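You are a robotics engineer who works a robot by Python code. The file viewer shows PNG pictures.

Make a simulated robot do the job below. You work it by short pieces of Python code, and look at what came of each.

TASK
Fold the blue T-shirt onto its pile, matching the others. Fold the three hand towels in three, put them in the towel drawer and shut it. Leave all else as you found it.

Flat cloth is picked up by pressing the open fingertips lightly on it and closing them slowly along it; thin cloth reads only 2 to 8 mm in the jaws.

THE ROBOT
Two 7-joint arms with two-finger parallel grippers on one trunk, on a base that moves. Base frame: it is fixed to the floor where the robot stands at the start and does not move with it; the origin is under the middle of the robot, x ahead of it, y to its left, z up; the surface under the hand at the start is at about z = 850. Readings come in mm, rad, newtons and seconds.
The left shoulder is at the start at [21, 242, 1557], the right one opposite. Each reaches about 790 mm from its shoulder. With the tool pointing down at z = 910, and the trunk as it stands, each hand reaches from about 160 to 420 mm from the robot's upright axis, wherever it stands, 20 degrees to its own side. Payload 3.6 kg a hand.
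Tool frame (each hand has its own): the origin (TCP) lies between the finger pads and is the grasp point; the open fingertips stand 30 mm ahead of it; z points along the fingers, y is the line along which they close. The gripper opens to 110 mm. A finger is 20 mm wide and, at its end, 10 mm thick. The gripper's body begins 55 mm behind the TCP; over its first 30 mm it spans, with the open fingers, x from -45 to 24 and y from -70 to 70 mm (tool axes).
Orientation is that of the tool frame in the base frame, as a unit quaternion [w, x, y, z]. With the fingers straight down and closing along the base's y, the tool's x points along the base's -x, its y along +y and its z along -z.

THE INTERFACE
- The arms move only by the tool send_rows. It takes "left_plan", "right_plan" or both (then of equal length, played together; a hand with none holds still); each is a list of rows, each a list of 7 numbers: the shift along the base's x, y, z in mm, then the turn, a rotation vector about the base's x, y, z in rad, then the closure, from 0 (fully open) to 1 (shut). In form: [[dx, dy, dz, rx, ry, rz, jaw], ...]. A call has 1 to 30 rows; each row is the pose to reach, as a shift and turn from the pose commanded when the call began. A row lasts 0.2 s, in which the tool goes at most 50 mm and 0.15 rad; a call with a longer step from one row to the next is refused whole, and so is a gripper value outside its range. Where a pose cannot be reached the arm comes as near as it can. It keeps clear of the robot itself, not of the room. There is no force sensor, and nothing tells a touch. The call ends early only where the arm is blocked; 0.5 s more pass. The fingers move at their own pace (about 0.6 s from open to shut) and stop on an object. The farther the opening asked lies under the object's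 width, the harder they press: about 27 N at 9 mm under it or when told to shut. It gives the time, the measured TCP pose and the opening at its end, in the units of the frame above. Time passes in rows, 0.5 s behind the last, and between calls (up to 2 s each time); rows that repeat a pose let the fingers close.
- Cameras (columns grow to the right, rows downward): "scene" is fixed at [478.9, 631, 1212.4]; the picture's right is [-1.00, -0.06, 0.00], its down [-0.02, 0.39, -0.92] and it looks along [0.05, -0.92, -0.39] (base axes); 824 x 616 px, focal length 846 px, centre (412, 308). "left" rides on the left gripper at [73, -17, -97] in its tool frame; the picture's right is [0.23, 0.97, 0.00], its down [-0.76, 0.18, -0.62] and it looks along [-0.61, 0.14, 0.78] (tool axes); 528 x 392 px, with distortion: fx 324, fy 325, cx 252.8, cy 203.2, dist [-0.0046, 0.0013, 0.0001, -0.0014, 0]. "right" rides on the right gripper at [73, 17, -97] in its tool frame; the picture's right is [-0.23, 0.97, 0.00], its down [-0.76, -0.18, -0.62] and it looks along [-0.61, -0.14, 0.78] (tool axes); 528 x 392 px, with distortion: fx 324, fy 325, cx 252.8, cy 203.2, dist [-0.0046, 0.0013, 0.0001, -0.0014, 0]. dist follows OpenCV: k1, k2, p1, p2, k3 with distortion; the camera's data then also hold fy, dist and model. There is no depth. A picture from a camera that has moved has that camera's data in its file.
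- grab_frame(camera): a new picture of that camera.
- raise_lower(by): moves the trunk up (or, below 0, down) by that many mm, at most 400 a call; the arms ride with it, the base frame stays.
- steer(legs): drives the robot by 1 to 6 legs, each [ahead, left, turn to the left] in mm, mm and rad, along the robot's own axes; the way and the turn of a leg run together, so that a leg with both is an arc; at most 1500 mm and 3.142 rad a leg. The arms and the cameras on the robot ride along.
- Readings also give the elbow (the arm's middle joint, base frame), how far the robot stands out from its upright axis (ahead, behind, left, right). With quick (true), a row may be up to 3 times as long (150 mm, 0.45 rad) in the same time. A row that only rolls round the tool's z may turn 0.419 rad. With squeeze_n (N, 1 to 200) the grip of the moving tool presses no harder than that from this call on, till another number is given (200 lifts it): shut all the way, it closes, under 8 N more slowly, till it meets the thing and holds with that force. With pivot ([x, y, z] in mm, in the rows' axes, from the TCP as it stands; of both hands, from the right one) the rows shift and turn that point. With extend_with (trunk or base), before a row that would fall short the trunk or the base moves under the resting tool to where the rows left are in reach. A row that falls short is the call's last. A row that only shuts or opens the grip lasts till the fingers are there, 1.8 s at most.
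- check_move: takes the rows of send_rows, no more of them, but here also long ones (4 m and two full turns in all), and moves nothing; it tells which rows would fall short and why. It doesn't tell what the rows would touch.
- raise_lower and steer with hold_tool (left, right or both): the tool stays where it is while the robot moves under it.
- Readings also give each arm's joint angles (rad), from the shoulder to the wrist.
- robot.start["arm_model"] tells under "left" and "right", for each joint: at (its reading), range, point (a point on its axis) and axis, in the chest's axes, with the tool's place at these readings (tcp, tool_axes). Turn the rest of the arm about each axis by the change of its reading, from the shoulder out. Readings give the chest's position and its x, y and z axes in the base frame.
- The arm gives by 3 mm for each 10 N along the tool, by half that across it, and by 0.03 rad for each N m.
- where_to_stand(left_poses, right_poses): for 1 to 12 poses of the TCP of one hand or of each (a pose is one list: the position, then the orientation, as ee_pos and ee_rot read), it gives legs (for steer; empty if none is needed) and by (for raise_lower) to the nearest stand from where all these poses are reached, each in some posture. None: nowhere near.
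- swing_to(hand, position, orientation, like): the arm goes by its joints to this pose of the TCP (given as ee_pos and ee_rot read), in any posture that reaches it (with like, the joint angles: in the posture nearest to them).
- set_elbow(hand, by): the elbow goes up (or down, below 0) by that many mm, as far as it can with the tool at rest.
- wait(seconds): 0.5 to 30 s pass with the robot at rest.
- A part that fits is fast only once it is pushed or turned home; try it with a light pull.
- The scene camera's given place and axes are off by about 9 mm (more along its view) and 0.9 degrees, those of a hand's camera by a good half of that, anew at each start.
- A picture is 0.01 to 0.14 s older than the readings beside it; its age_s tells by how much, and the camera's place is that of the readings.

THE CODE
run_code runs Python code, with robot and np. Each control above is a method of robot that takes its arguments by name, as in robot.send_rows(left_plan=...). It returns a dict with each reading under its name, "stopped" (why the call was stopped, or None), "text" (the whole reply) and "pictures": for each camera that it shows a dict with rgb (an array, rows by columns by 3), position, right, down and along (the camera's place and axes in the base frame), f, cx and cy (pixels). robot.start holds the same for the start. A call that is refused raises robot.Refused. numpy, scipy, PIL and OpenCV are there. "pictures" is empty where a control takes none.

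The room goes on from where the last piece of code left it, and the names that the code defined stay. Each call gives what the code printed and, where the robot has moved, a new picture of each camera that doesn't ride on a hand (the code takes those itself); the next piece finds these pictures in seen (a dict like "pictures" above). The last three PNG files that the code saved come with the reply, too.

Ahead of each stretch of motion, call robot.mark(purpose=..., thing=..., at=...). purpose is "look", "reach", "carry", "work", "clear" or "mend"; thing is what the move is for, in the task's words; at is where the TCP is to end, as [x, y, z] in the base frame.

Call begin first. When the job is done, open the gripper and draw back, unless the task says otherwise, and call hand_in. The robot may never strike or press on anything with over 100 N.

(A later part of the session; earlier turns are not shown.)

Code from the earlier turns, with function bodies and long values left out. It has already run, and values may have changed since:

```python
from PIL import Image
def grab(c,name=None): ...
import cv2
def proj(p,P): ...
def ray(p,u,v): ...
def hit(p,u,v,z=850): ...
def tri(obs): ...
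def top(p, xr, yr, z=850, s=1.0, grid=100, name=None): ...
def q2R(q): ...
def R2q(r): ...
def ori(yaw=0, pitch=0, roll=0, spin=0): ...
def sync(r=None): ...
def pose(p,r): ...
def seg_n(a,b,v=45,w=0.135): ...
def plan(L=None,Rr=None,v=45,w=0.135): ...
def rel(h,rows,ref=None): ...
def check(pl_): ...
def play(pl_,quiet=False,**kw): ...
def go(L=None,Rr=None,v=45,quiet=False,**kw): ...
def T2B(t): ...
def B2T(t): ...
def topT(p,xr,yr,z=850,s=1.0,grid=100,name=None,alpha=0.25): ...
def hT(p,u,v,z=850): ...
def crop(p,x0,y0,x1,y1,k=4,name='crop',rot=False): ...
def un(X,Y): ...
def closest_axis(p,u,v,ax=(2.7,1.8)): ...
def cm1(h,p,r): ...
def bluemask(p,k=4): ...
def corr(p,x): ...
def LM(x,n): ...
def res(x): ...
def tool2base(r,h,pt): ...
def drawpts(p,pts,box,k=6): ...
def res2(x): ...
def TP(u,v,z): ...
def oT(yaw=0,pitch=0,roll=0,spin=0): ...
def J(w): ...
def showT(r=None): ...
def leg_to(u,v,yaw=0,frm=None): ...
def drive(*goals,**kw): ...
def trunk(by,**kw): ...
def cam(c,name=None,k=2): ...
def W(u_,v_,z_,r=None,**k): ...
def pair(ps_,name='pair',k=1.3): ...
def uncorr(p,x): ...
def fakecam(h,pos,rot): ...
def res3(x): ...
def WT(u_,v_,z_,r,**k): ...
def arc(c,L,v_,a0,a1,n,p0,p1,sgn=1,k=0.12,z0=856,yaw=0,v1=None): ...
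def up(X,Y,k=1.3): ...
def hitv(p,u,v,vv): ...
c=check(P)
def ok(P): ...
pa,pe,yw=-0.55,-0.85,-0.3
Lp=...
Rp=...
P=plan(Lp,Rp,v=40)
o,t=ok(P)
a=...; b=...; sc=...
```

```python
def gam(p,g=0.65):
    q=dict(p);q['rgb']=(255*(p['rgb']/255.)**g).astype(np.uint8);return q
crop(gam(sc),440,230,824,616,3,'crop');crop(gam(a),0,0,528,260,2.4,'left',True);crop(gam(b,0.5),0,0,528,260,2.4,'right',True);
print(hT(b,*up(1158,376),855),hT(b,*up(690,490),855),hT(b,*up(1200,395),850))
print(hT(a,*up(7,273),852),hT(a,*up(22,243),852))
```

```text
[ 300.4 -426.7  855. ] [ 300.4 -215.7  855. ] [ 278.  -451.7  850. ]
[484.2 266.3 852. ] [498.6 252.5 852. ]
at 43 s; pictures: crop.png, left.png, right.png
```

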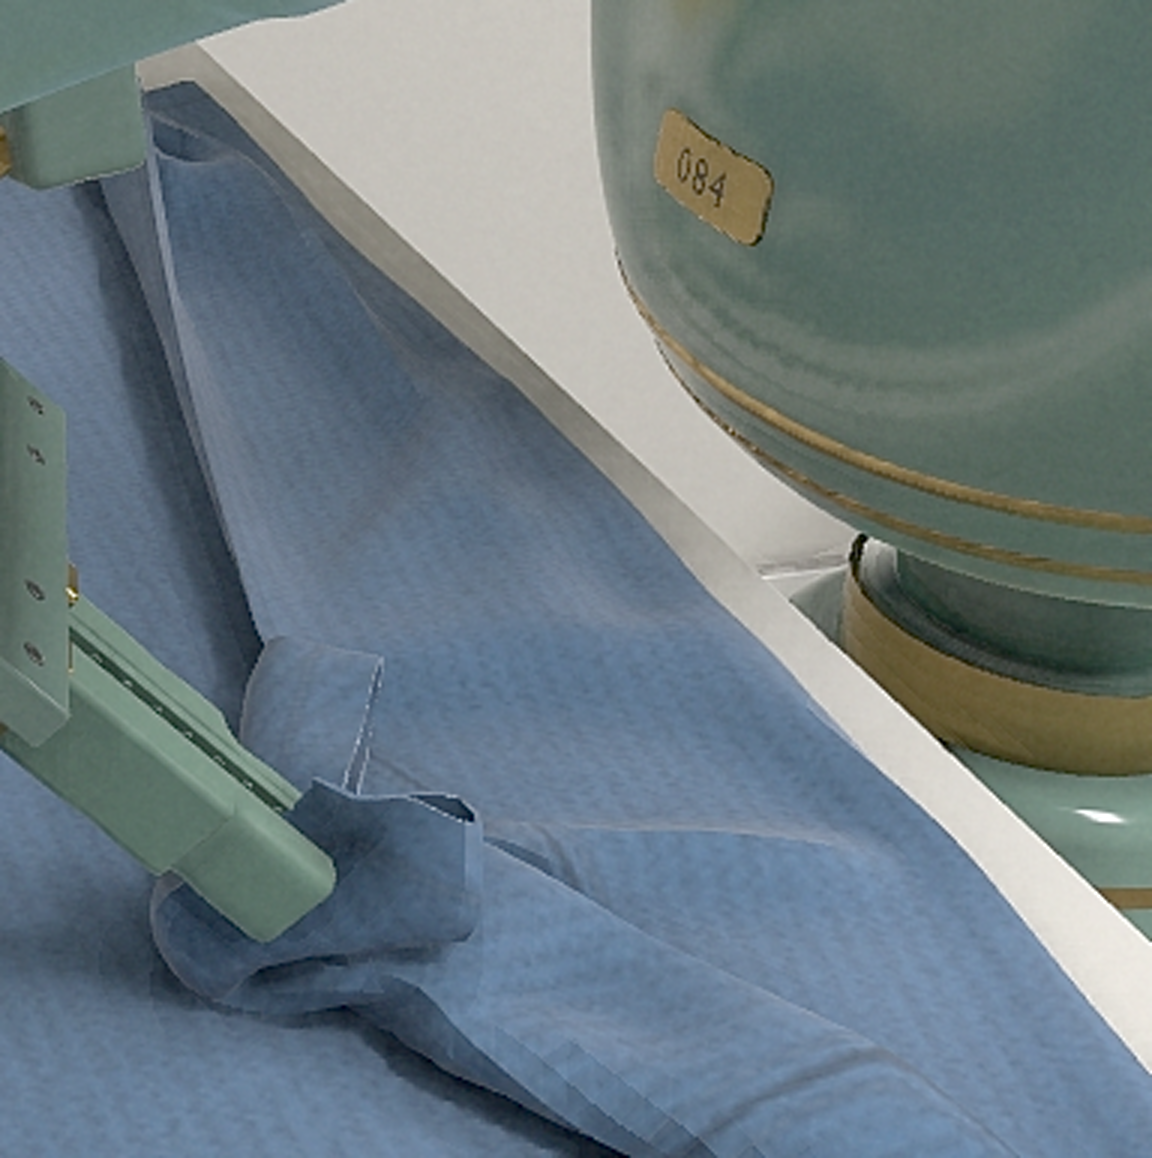

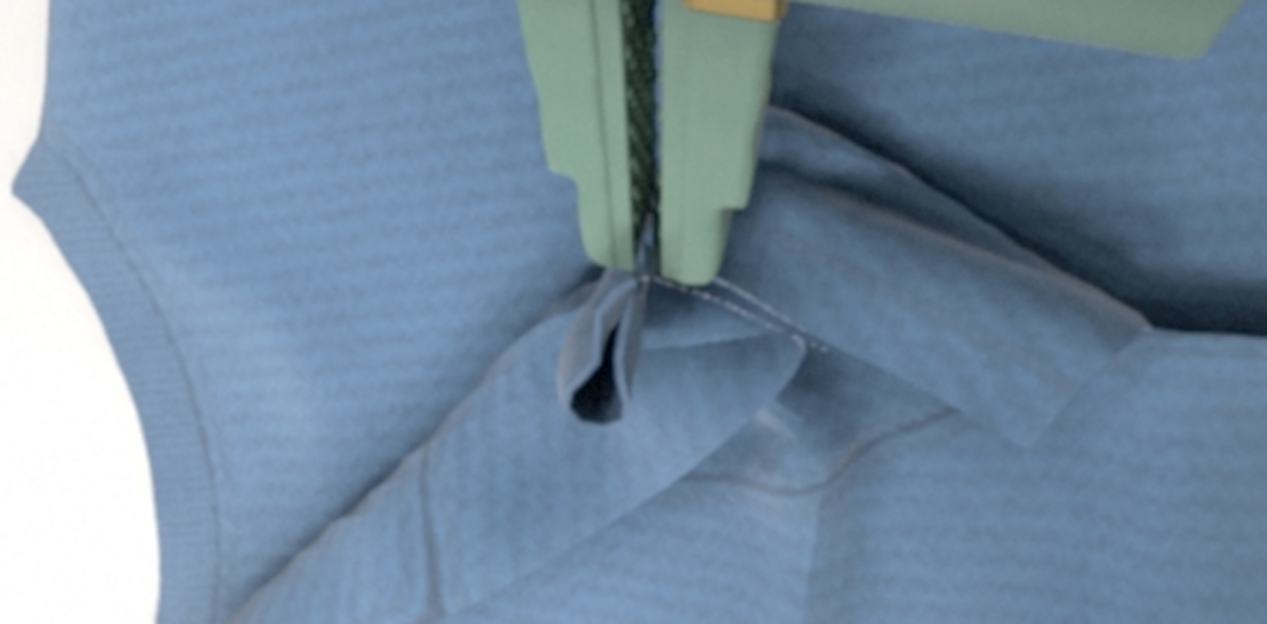

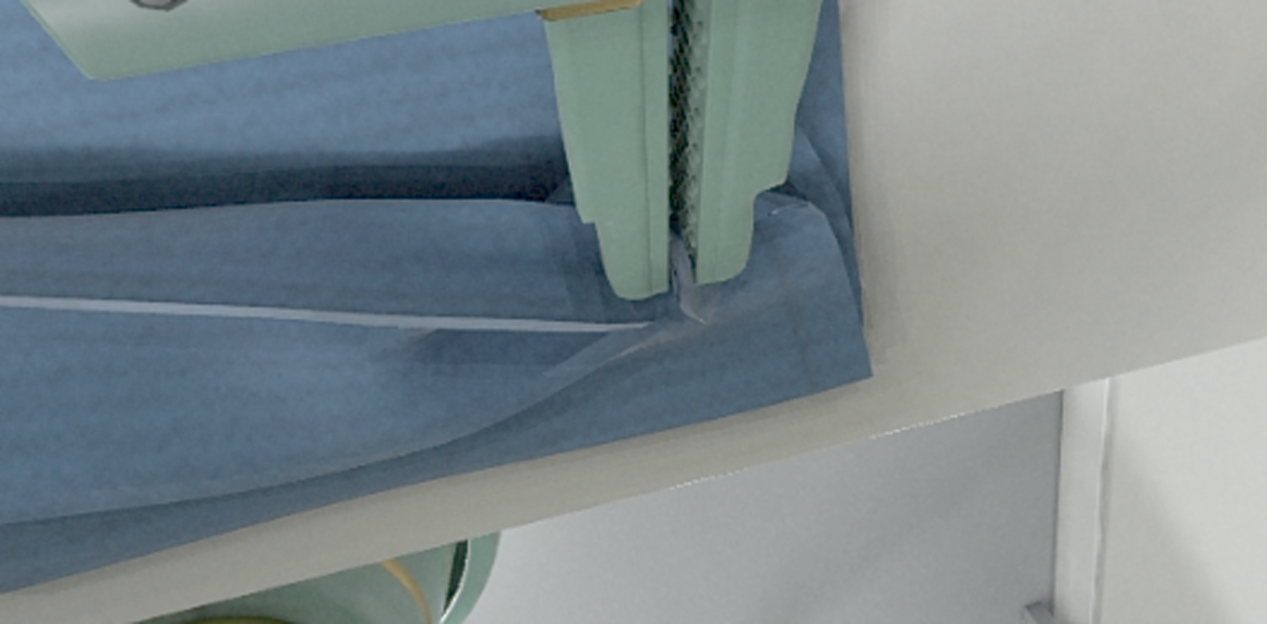

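```python
Lp=[WT(485,82,872,oT(-0.25,-0.78),v=15),WT(492,82,870,oT(-0.25,-0.76),j=J(50),n=3),WT(530,82,905,oT(-0.2,-0.6),v=30),WT(560,80,1010,oT(0,0))]
Rp=[WT(378,-378,870,oT(0,-0.95),v=15),WT(385,-378,868,oT(0,-0.92),j=J(50),n=3),WT(425,-378,900,oT(0,-0.75),v=30),WT(520,-385,1010,oT(0,0))]
P=plan(Lp,Rp,v=40);o,t=ok(P);print(t)
if o:
    robot.mark(purpose='clear',thing='blue T-shirt: near flap',at=P['left'][-1][0].tolist())
    play(P)
    a=cam('left');b=cam('right');pair([a,b])
    sc=cam('scene');topT(sc,(200,800),(-600,300),z=854,s=1.2,name='ts')
```

```text
every row is in reach
t 46.5 stopped None | baseT [  87. -162.] 0.003 chestT [ 136. -161. 1207.] bow 0.131
   left [ 561.4   79.7 1040.5] w 50.6 elbow [ 373.  298. 1259.] [ 1.98  0.86 -1.85  1.85  2.27 -1.75  1.5 ]
   right [ 520.1 -385.5 1040. ] w 49.7 elbow [ 368. -633. 1218.] [ 1.76  0.92 -1.56  2.04  2.27 -1.96  1.76]
at 46 s; pictures: scene, pair.png, ts.png
```

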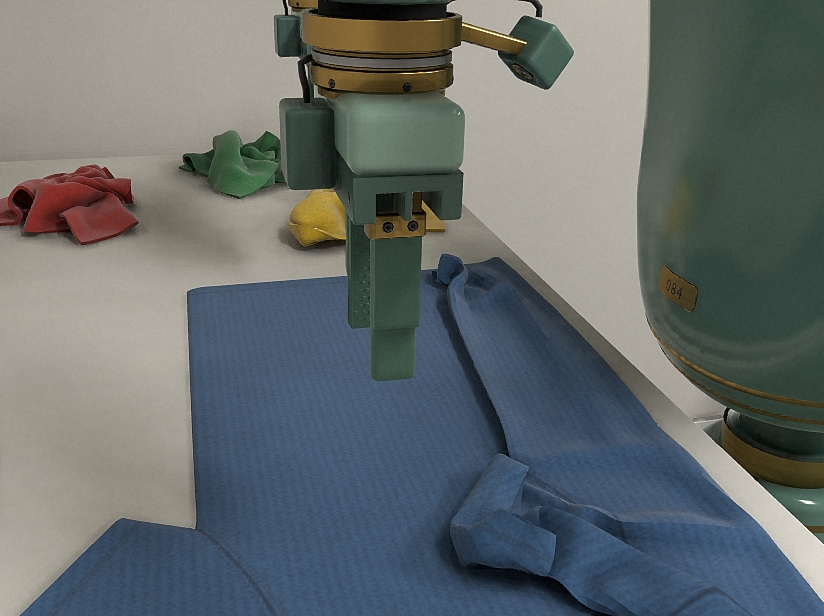

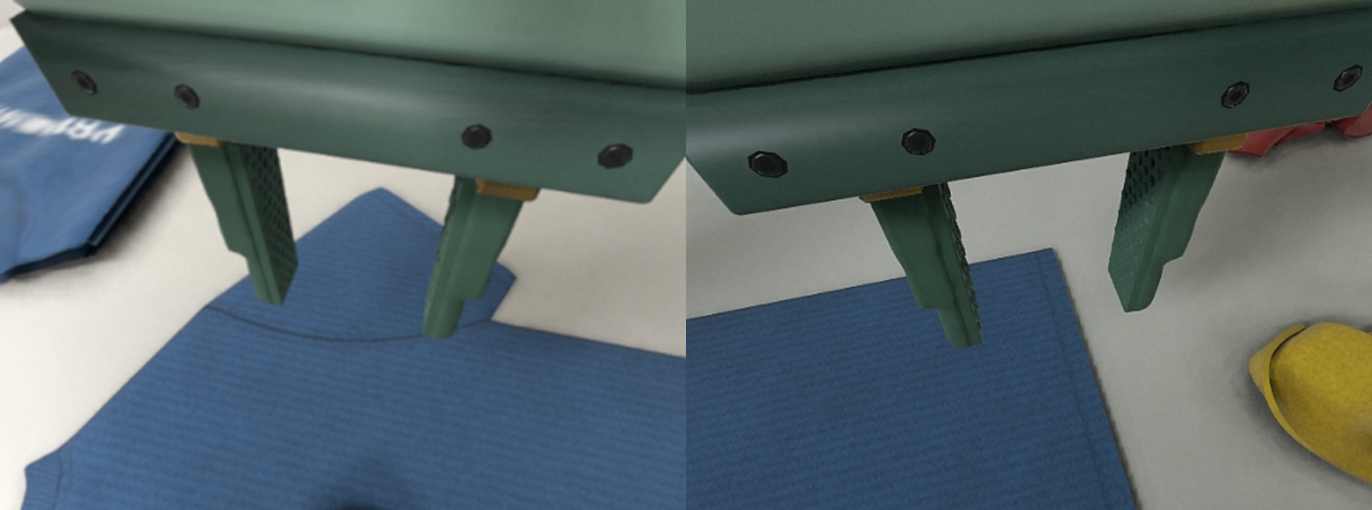

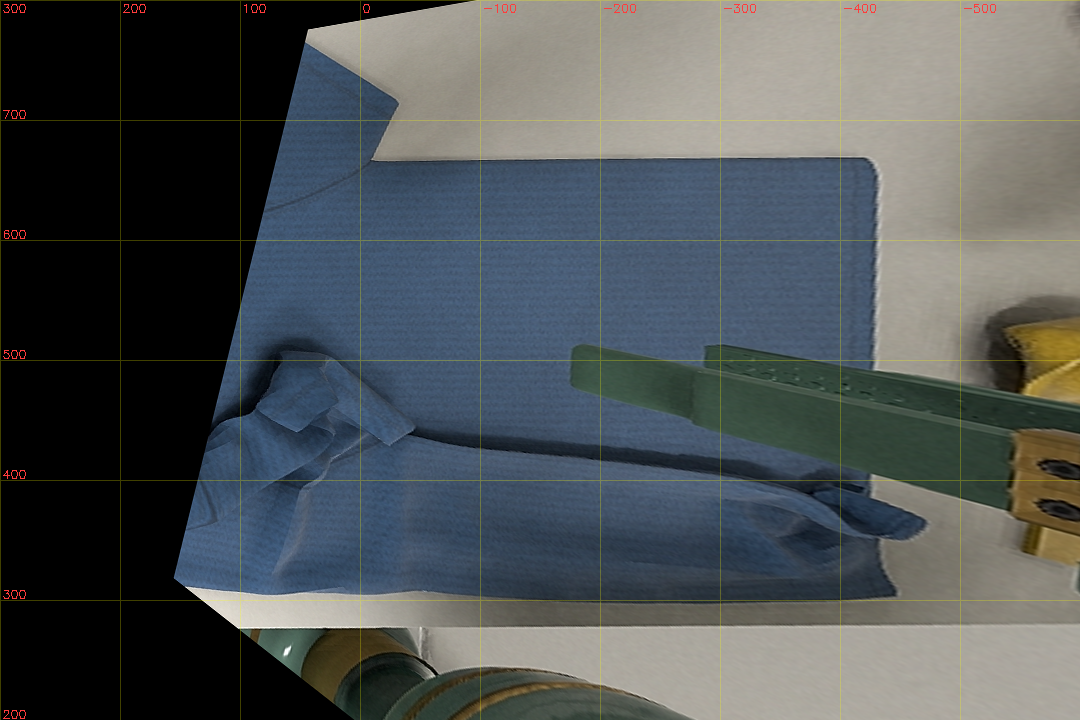

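```python
crop(gam(sc),420,420,760,616,3.5,'crop');crop(gam(sc),400,235,580,345,6,'crop2');
print('far',hT(a,*up(381,187),852),hT(a,*up(518,277),852),hT(a,*up(492,319),852),hT(a,*up(206,305),852),hT(a,*up(25,466),852),hT(b,*up(1053,248),852))
```

```text
far [785.8  99.8 852. ] [707.  -32.4 852. ] [661.8 -12.2 852. ] [622. 210. 852.] [489.7 269.6 852. ] [ 669.6 -423.9  852. ]
at 46 s; pictures: crop.png, crop2.png
```

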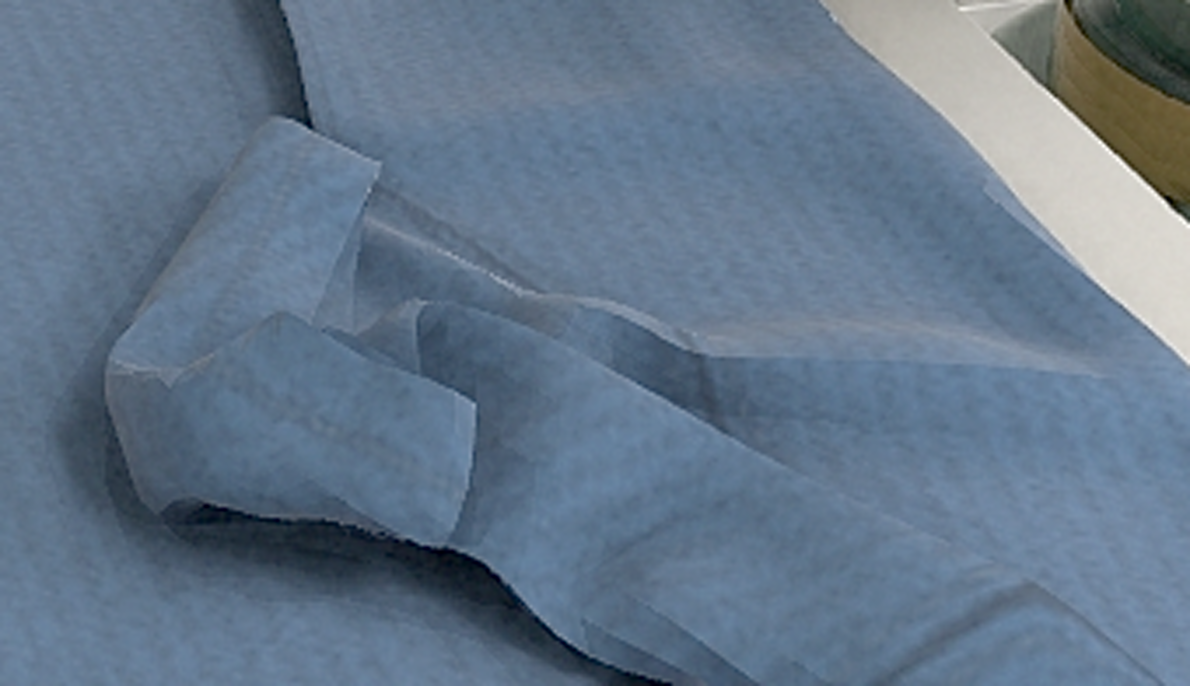

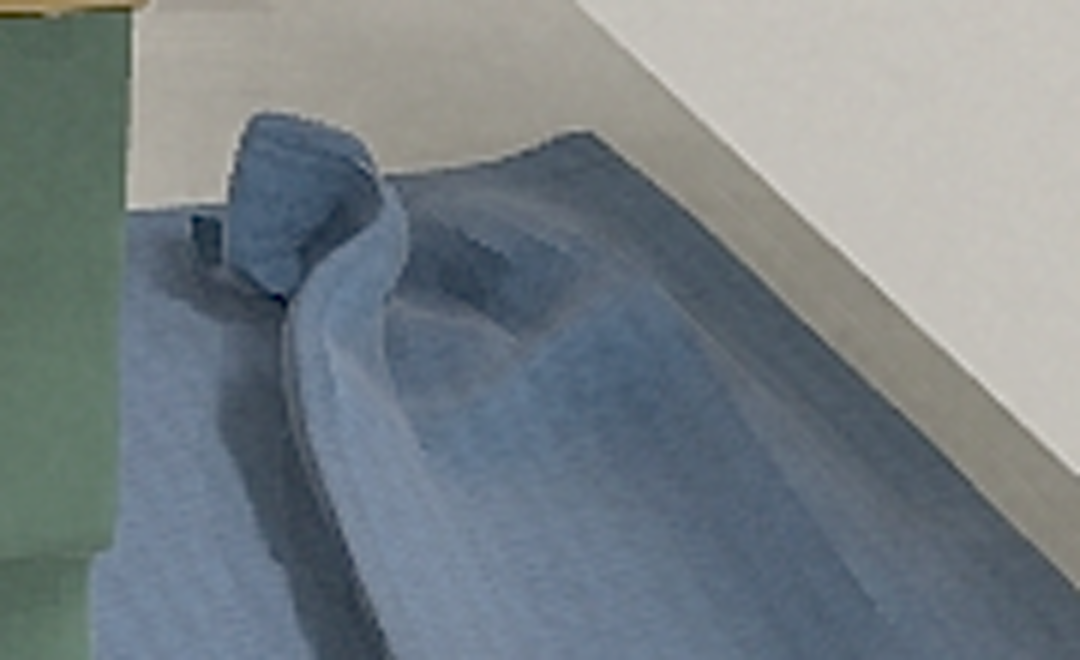

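```python
Lp=[WT(395,75,925,oT(0,0),j=J(30))]
Rp=[WT(335,-385,925,oT(0,-0.1),j=J(16))]
P=plan(Lp,Rp,v=42);o,t=ok(P);print(t)
if o:
    robot.mark(purpose='mend',thing='blue T-shirt: smooth the curled sleeve and hem corner',at=P['left'][-1][0].tolist())
    play(P)
    a=cam('left');b=cam('right');pair([gam(a),gam(b,.5)])
    topT(gam(a),(280,560),(-80,300),z=868,s=2.5,name='tl',grid=50);topT(gam(b,.5),(260,480),(-500,-250),z=865,s=3,name='tr',grid=50)
```

```text
right hand would fall short: row 4, 5 (row 4: joint 4 at its end (1 is at the shoulder); short by 5.0 mm and 0.0 rad; the last pose is in reach with the trunk moved by 50.0 mm; with extend_with the robot looks for a place from which the rows are in reach)
at 46 s; pictures: scene
```

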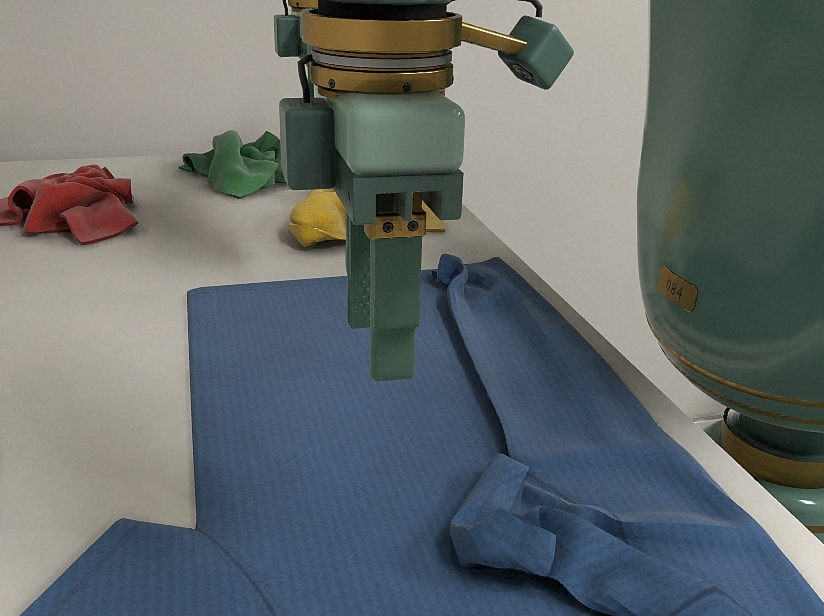

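```python
Lp=[WT(395,75,925,oT(0,-0.1),j=J(30))]
Rp=[WT(335,-385,920,oT(0,-0.35),j=J(16))]
P=plan(Lp,Rp,v=42);o,t=ok(P);print(t)
if o:
    robot.mark(purpose='mend',thing='blue T-shirt: smooth the curled sleeve and hem corner',at=P['left'][-1][0].tolist())
    play(P)
    a=cam('left');b=cam('right');pair([gam(a),gam(b,.5)])
    topT(gam(a),(280,560),(-80,300),z=868,s=2.5,name='tl',grid=50);topT(gam(b,.5),(260,480),(-500,-250),z=865,s=3,name='tr',grid=50)
```

```text
every row is in reach
t 48.1 stopped None | baseT [  87. -162.] 0.003 chestT [ 136. -162. 1207.] bow 0.131
   left [399.   74.9 955.5] w 30.4 elbow [ 327.  342. 1218.] [ 1.84  1.07 -1.98  2.41  1.98 -1.61  1.8 ]
   right [ 345.4 -385.6  948.4] w 15.5 elbow [ 330. -661. 1174.] [ 1.56  1.06 -1.74  2.43  2.21 -1.81  1.93]
at 48 s; pictures: scene, pair.png, tl.png, tr.png
```

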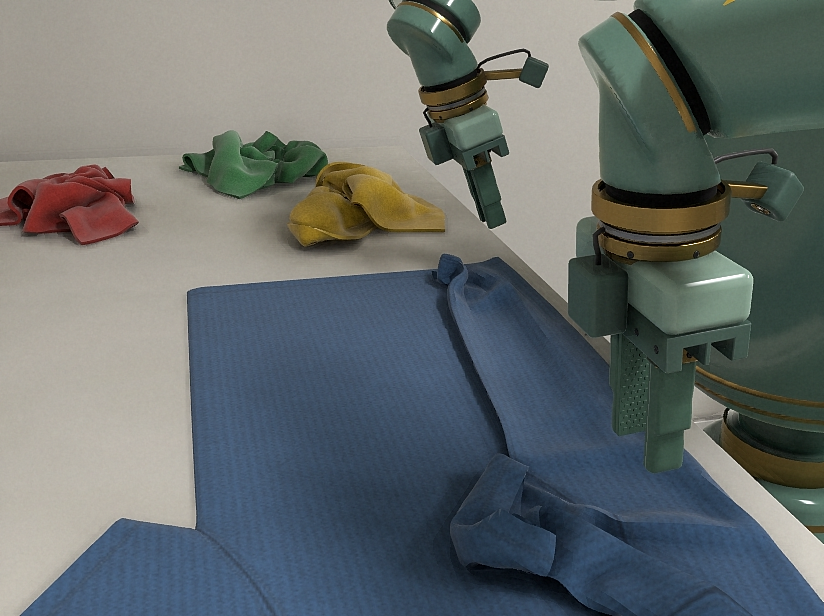

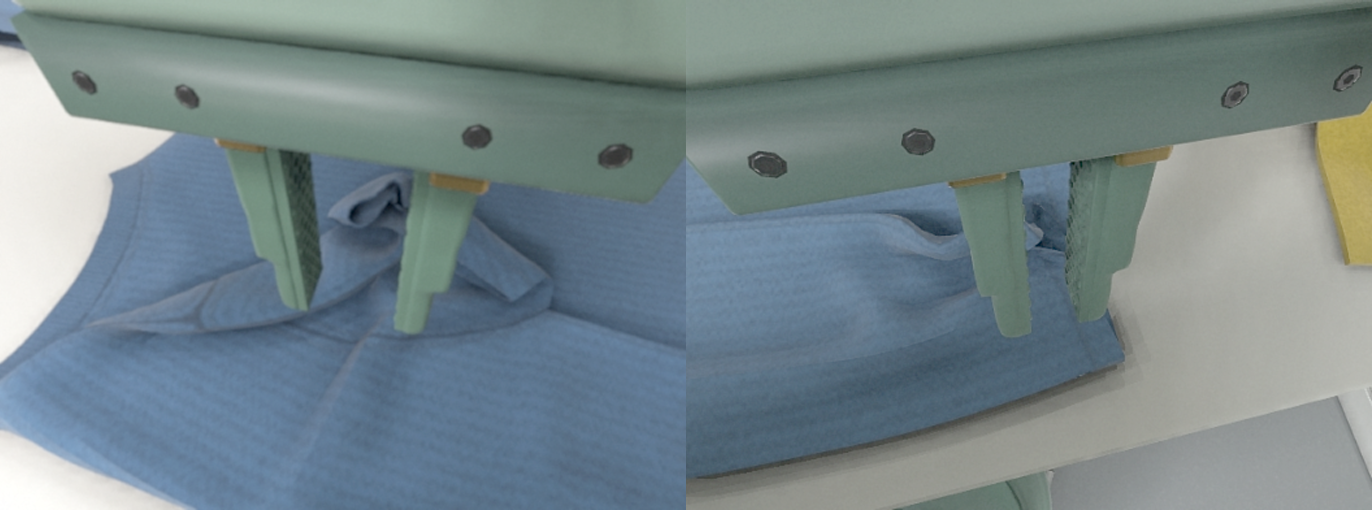

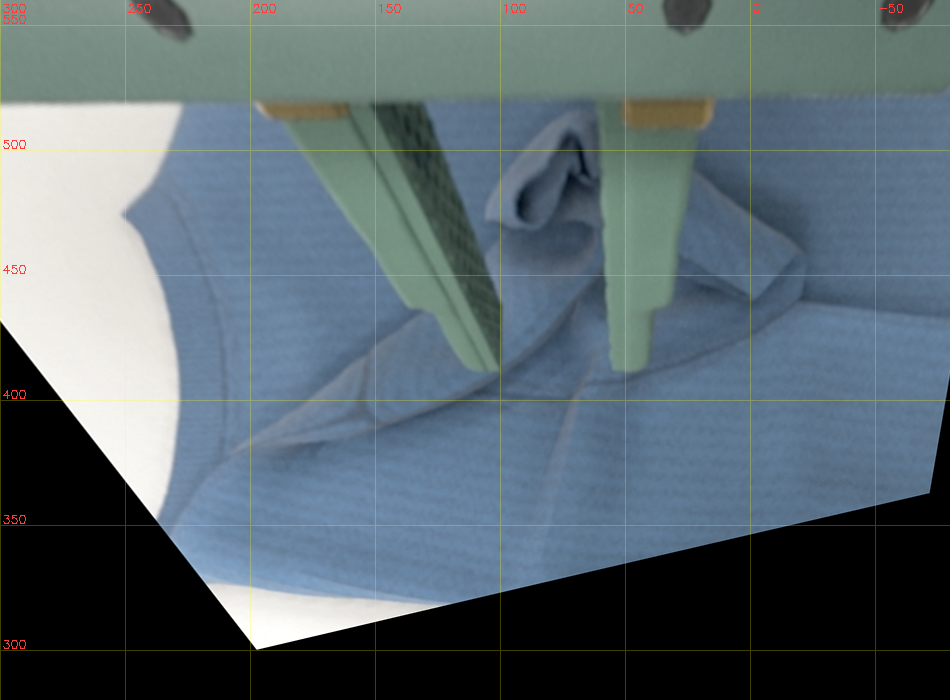

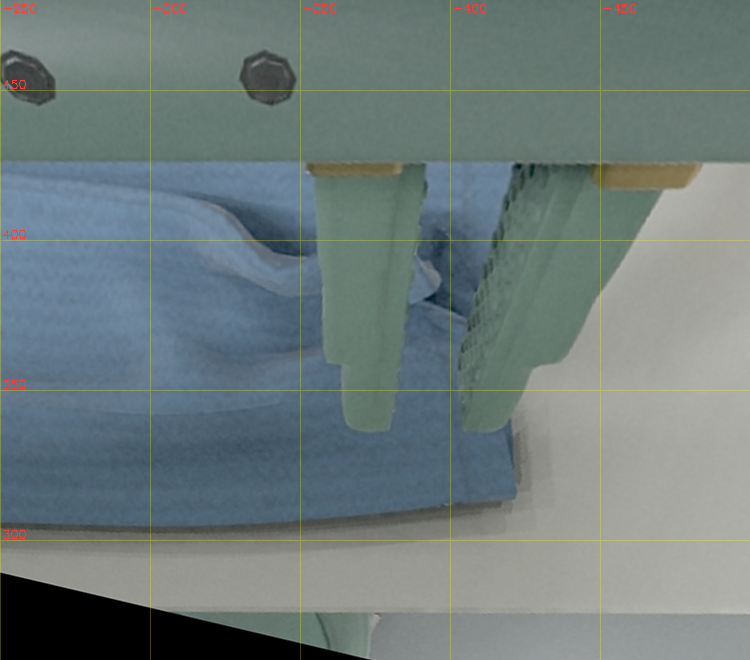

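```python
sc=cam('scene')
def gridcrop(p,x0,y0,x1,y1,k,name,step=10,rot=False,g=0.65):
    im=crop(gam(p,g),x0,y0,x1,y1,k,None,rot).copy()
    H,Wd=im.shape[:2]
    for x_ in range(int(np.ceil(x0/step))*step,x1,step):
        c=int((x_-x0+.5)*k);c=Wd-1-c if rot else c
        cv2.line(im,(c,0),(c,6),(255,0,0),1);cv2.putText(im,str(x_),(c-12,18),0,0.38,(255,0,0),1)
        for y_ in range(int(np.ceil(y0/step))*step,y1,step):
            r_=int((y_-y0+.5)*k);r_=H-1-r_ if rot else r_
            cv2.circle(im,(c,r_),1,(255,255,0),-1)
    for y_ in range(int(np.ceil(y0/step))*step,y1,step):
        r_=int((y_-y0+.5)*k);r_=H-1-r_ if rot else r_
        cv2.line(im,(0,r_),(6,r_),(255,0,0),1);cv2.putText(im,str(y_),(8,r_+4),0,0.38,(255,0,0),1)
    if name: Image.fromarray(im).save(name+'.png')
    return im
gridcrop(a,170,170,320,280,7,'crop',rot=True);gridcrop(b,210,170,400,260,6,'crop2',rot=True,g=.5);gridcrop(sc,440,440,620,600,6,'crop3');
```

```text
at 48 s; pictures: crop.png, crop2.png, crop3.png
```

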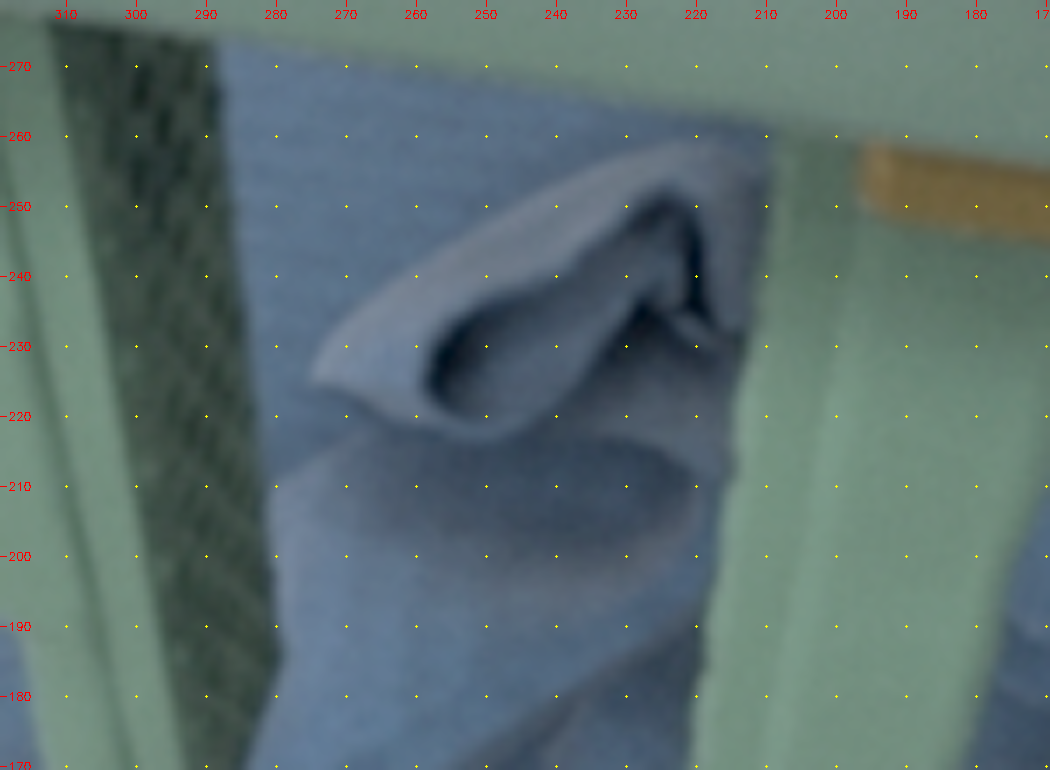

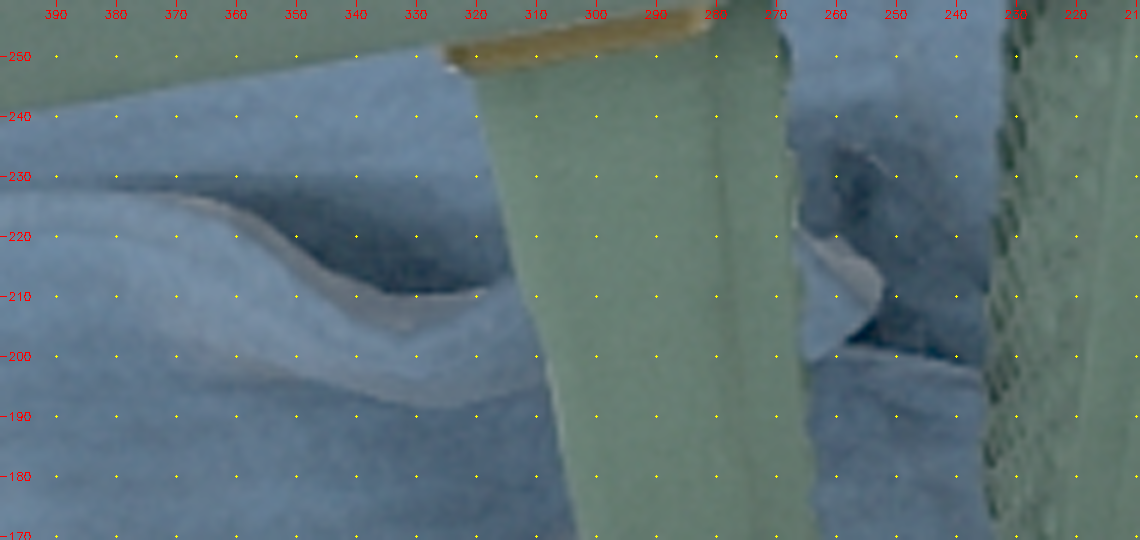

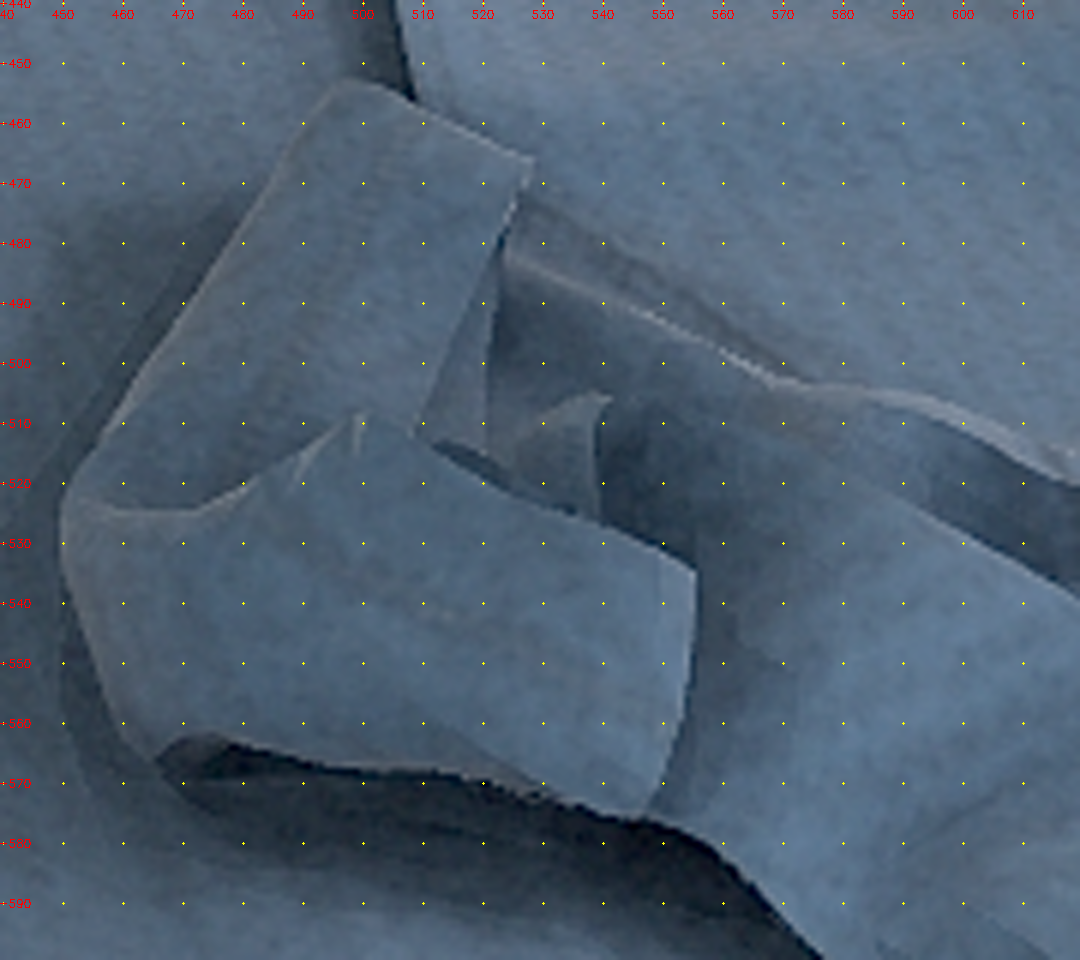

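```python
def triT(*obs):
    X,e=tri(obs);return B2T(X).round(),[x.tolist() for x in e]
print('tip',triT((a,253,218),(sc,556,535)))
print('tip low',triT((a,274,225),(sc,548,575)))
print('apex',triT((a,222,254),(sc,499,509)))
print('cuff corner',triT((a,*up(513,301)),(sc,528,466)))
print('seam',triT((a,*up(203,331)),(sc,712,586)))
print('hem top',triT((b,264,201),(sc,460,259)),triT((b,258,218),(sc,443,254)))
print('hem fold',triT((b,*up(1124,360)),(sc,497,257)))
print('hem edge',triT((b,332,204),(sc,467,275)))
```

```text
tip (array([457.,  86., 884.]), [[1.4, -1.1], [-1.8, -1.2]])
tip low (array([469., 105., 872.]), [[0.9, -0.7], [-1.3, -0.8]])
apex (array([486.,  69., 894.]), [[-0.2, 0.2], [0.2, 0.2]])
cuff corner (array([439.,  -1., 871.]), [[-0.2, 0.2], [0.2, 0.2]])
seam (array([386., 143., 879.]), [[-0.3, 0.2], [0.4, 0.1]])
hem top (array([ 373., -385.,  880.]), [[0.7, -3.1], [-1.7, -0.7]]) (array([ 387., -392.,  883.]), [[-0.7, 3.2], [1.7, 0.8]])
hem fold (array([ 314., -422.,  863.]), [[0.0, -0.1], [-0.0, -0.0]])
hem edge (array([ 381., -342.,  879.]), [[1.8, -7.4], [-4.2, -1.5]])
at 48 s; pictures: none, as the robot has not moved
```

```python
H=np.pi/2
def oL(p,yaw=0): return oT(yaw,p,0,-H)
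def oR(p,yaw=0): return oT(yaw,p,0,H)
Lp=[WT(432,90,925,oL(0.8),j=J(40))]
Rp=[WT(381,-387,905,oR(0.0),j=J(36))]
P=plan(Lp,Rp,v=42);o,t=ok(P);print(t)
Lq=[WT(475,90,884,oL(0.8)),WT(555,95,930,oL(0.3)),WT(500,98,1030,oL(-0.1)),WT(410,98,1088,oL(-0.35)),WT(330,98,1100,oL(-0.5)),WT(282,98,1070,oL(-0.55)),WT(350,98,1050,oL(-0.55)),WT(420,98,995,oL(-0.65)),WT(475,98,930,oL(-0.75)),WT(503,98,875,oL(-0.75))]
Rq=[WT(381,-387,864,oR(0)),WT(400,-395,905,oR(-0.25)),WT(380,-402,935,oR(-0.4)),WT(355,-405,950,oR(-0.5)),WT(325,-408,958,oR(-0.6)),WT(285,-408,940,oR(-0.7)),WT(315,-408,935,oR(-0.75)),WT(342,-408,920,oR(-0.8)),WT(365,-408,898,oR(-0.8)),WT(381,-408,872,oR(-0.8))]
print(ok(plan(Lp+Lq,None))[1]);print(ok(plan(None,Rp+Rq))[1])
```

```text
left hand would fall short: row 4, 5, 6, 7, 8, 9, 10, 11, 12, 13, 14 (row 4: joint 4 at its end (1 is at the shoulder); short by 1.0 mm and 0.087 rad; the last pose is in reach with the trunk moved by 100.0 mm; with extend_with the robot looks for a place from which the rows are in reach)
left hand would fall short: row 3, 4, 5, 6, 7, 8, 9, 10, 11, 12, 13, 20, 21, 22, 23, 24, 25, 26, 27, 28 (row 3: joint 4 at its end (1 is at the shoulder); short by 1.0 mm and 0.087 rad; another posture of the arm reaches the last pose; with extend_with the robot looks for a place from which the rows are in reach)
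every row is in reach
at 48 s; pictures: scene
```

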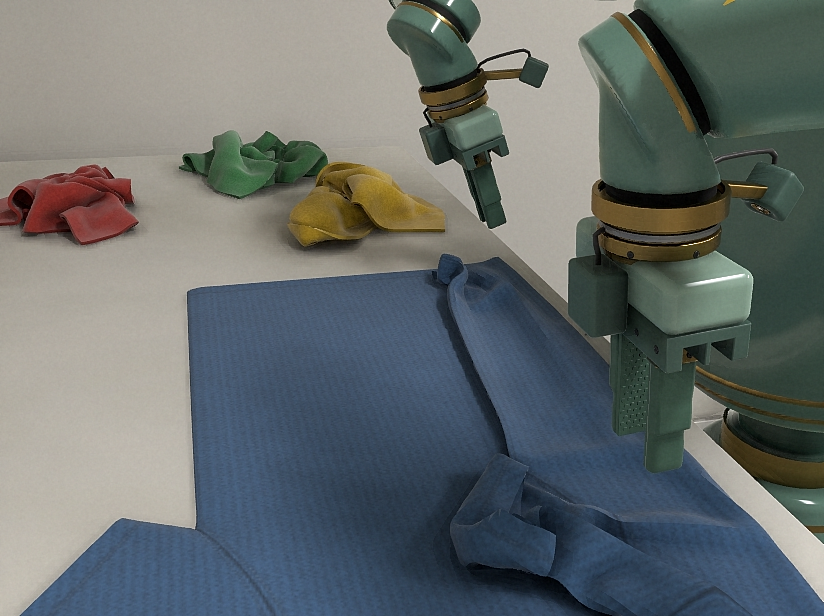

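```python
robot.mark(purpose='mend',thing='blue T-shirt: clamp the near sleeve tip and hem corner anew',at=Lp[0]['p'].tolist())
trunk(100)
print(ok(plan(Lp+Lq,None))[1]);print(ok(plan(None,Rp+Rq))[1])
P=plan(Lp,Rp,v=42);o,t=ok(P);print(t)
if o:
    play(P)
    a=cam('left');b=cam('right');pair([gam(a),gam(b,.5)])
```

```text
t 49.9 stopped None | baseT [  87. -162.] 0.003 chestT [ 111. -162. 1307.] bow 0.062
   left [ 399.5   75.5 1054.4] w 30.4 elbow [ 309.  337. 1308.] [ 1.69  1.05 -1.88  2.32  2.01 -1.66  1.76]
   right [ 345.7 -385.1 1047.1] w 15.5 elbow [ 319. -653. 1293.] [ 1.6   1.01 -1.85  2.33  2.22 -1.74  1.83]
every row is in reach
every row is in reach
every row is in reach
t 53.2 stopped None | baseT [  87. -162.] 0.003 chestT [ 111. -162. 1307.] bow 0.062
   left [410.   89.5 946.3] w 39.8 elbow [ 273.  344. 1217.] [ 1.18  1.08 -2.19  2.41  0.23 -1.59  0.81]
   right [ 380.1 -387.6  936.1] w 35.6 elbow [ 301. -650. 1216.] [ 1.17  1.   -1.76  2.27  1.45 -1.56  0.26]
at 53 s; pictures: scene, pair.png
```

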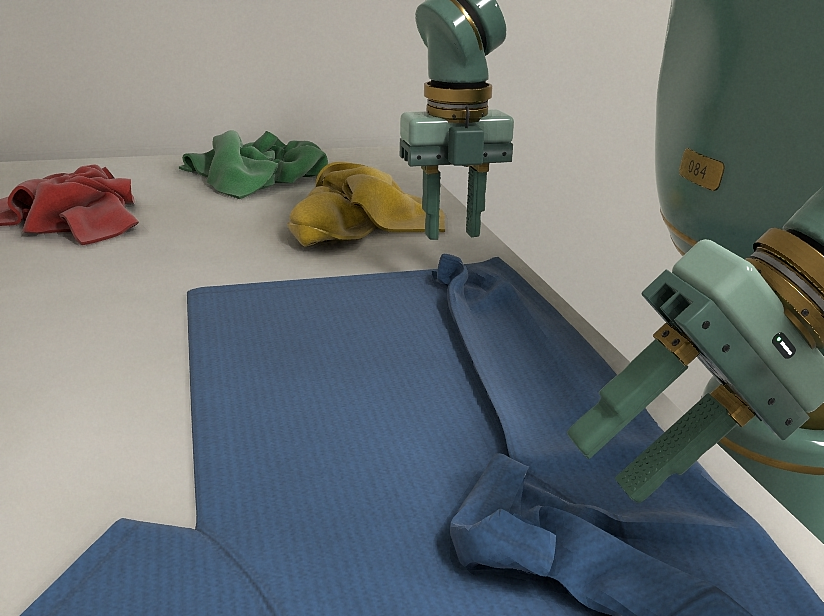

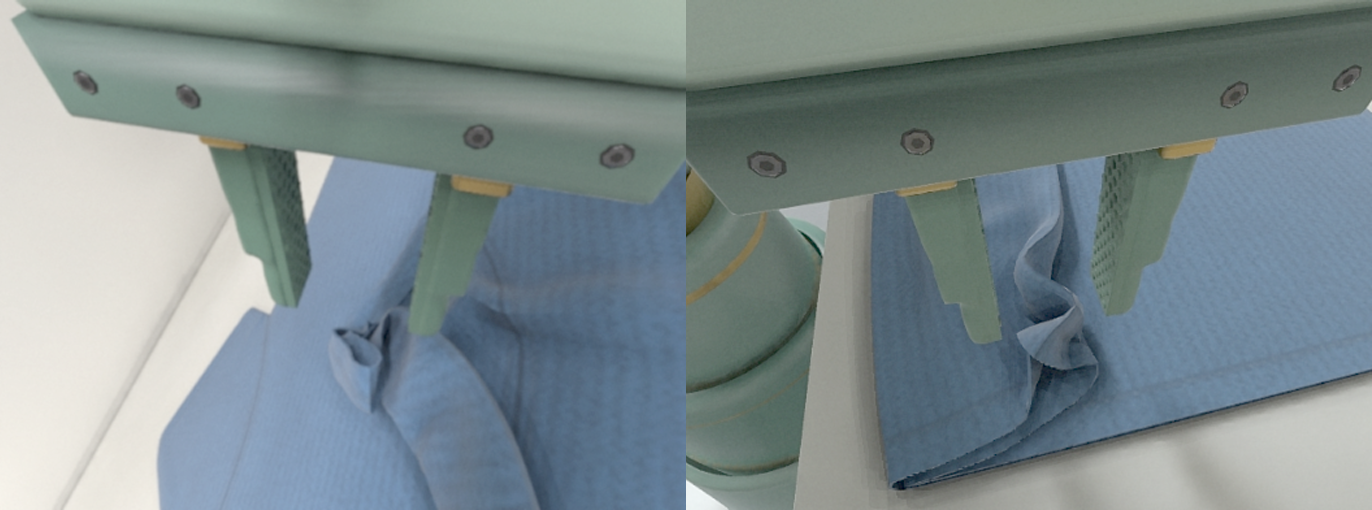

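```python
sc=cam('scene')
gridcrop(a,170,50,310,170,7,'crop',rot=True);gridcrop(b,180,20,330,200,5,'crop2',rot=True,g=.5);
for nm,P_ in dict(tip=(457,86,884),low=(469,105,872),apex=(486,69,894)).items(): print(nm,proj(a,TP(*P_)).round())
for P_ in [(373,-385,880),(387,-392,883),(381,-342,879)]: print(proj(b,TP(*P_)).round())
```

```text
tip [238. 122.]
low [245.  81.]
apex [274. 145.]
[260. 128.]
[232. 124.]
[263. 191.]
at 53 s; pictures: crop.png, crop2.png
```

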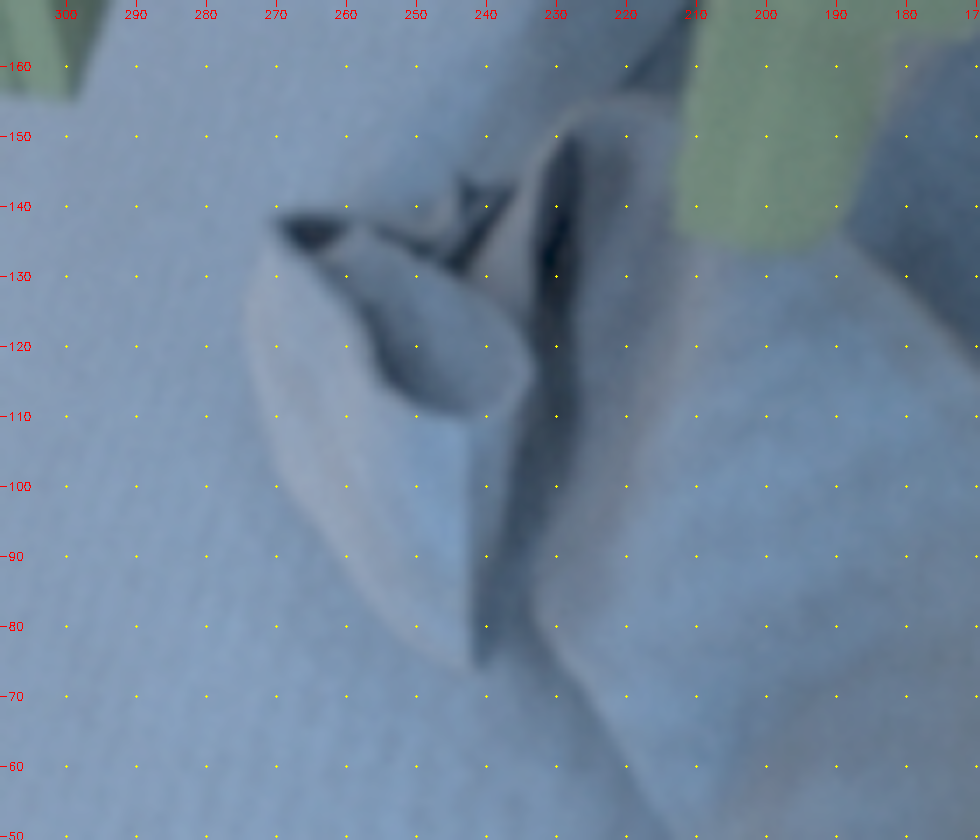

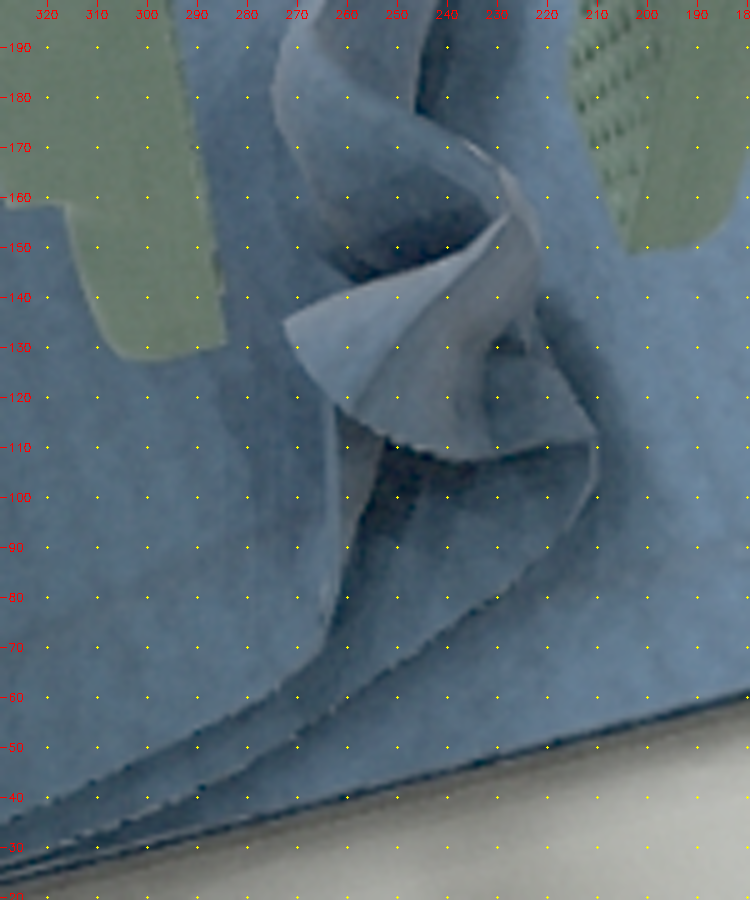

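```python
go([WT(456,87,903,oL(0.8),j=J(36),v=25),WT(479,87,882,oL(0.8),v=18),dict(j=1,n=4)],[WT(381,-384,885,oR(0),v=25),WT(381,-384,864,oR(0),v=18),dict(j=1,n=4)])
a=cam('left');b=cam('right');pair([gam(a),gam(b,.5)])
```

```text
t 61.1 stopped None | baseT [  87. -162.] 0.003 chestT [ 111. -161. 1307.] bow 0.062
   left [457.1  86.  904. ] w 2.9 elbow [ 299.  322. 1202.] [ 1.16  0.96 -2.15  2.18  0.21 -1.42  0.8 ]
   right [ 380.6 -384.   894.8] w 3.4 elbow [ 304. -639. 1194.] [ 1.08  0.95 -1.78  2.16  1.34 -1.48  0.22]
at 61 s; pictures: scene, pair.png
```

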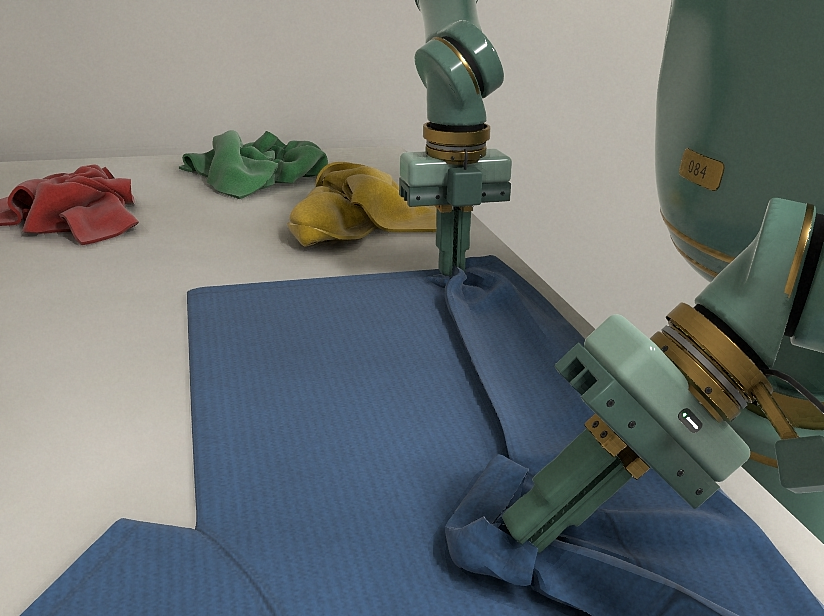

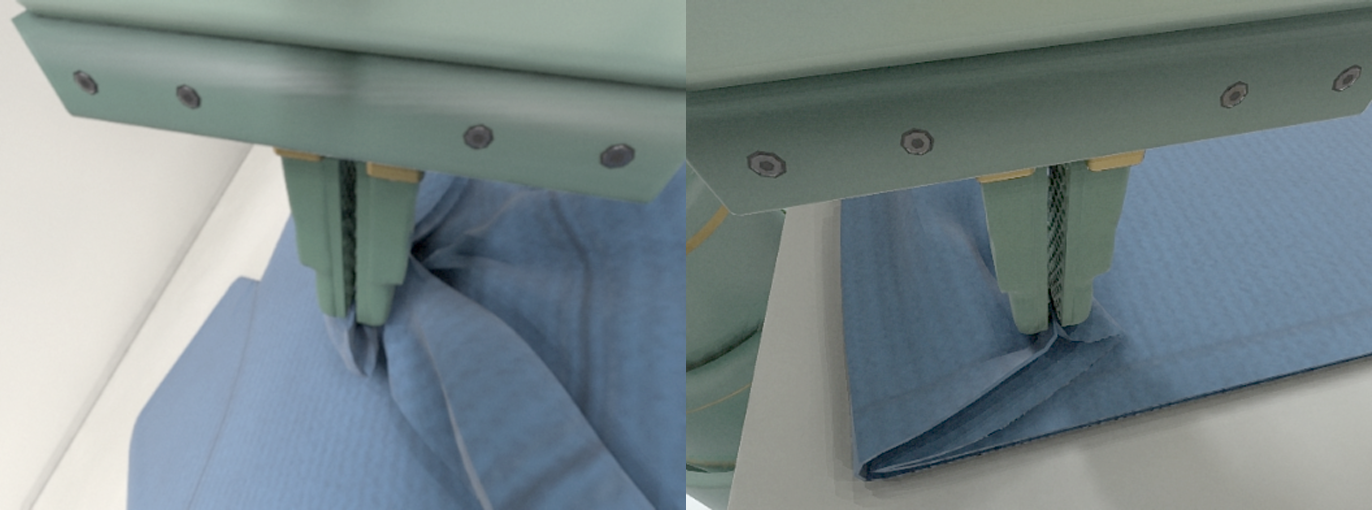

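```python
Lq=[WT(515,90,915,oL(0.55)),WT(535,95,955,oL(0.2)),WT(490,98,1030,oL(-0.1)),WT(410,98,1080,oL(-0.35)),WT(330,98,1095,oL(-0.5)),WT(285,98,1070,oL(-0.55))]
Rq=[WT(390,-388,885,oR(-0.1)),WT(398,-395,905,oR(-0.25)),WT(380,-402,932,oR(-0.4)),WT(355,-405,948,oR(-0.5)),WT(325,-406,955,oR(-0.6)),WT(288,-406,940,oR(-0.6))]
P=plan(Lq,Rq,v=40);o,t=ok(P);print(t)
if o:
    robot.mark(purpose='mend',thing='blue T-shirt: lay the near flap flat on its line',at=TP(503,98,895).tolist())
    play(P)
    a=cam('left');b=cam('right');pair([gam(a),gam(b,.5)])
```

```text
every row is in reach
t 64.6 stopped None | baseT [  87. -162.] 0.003 chestT [ 110. -161. 1309.] bow 0.061
   left [ 300.3   97.8 1097. ] w 2.7 elbow [ 287.  347. 1356.] [ 2.04  1.09 -2.23  2.4   2.53 -1.74  0.1 ]
   right [ 304.  -405.4  965.8] w 3.2 elbow [ 307. -652. 1234.] [ 1.27  1.01 -1.84  2.15  2.18 -1.74  0.1 ]
at 65 s; pictures: scene, pair.png
```

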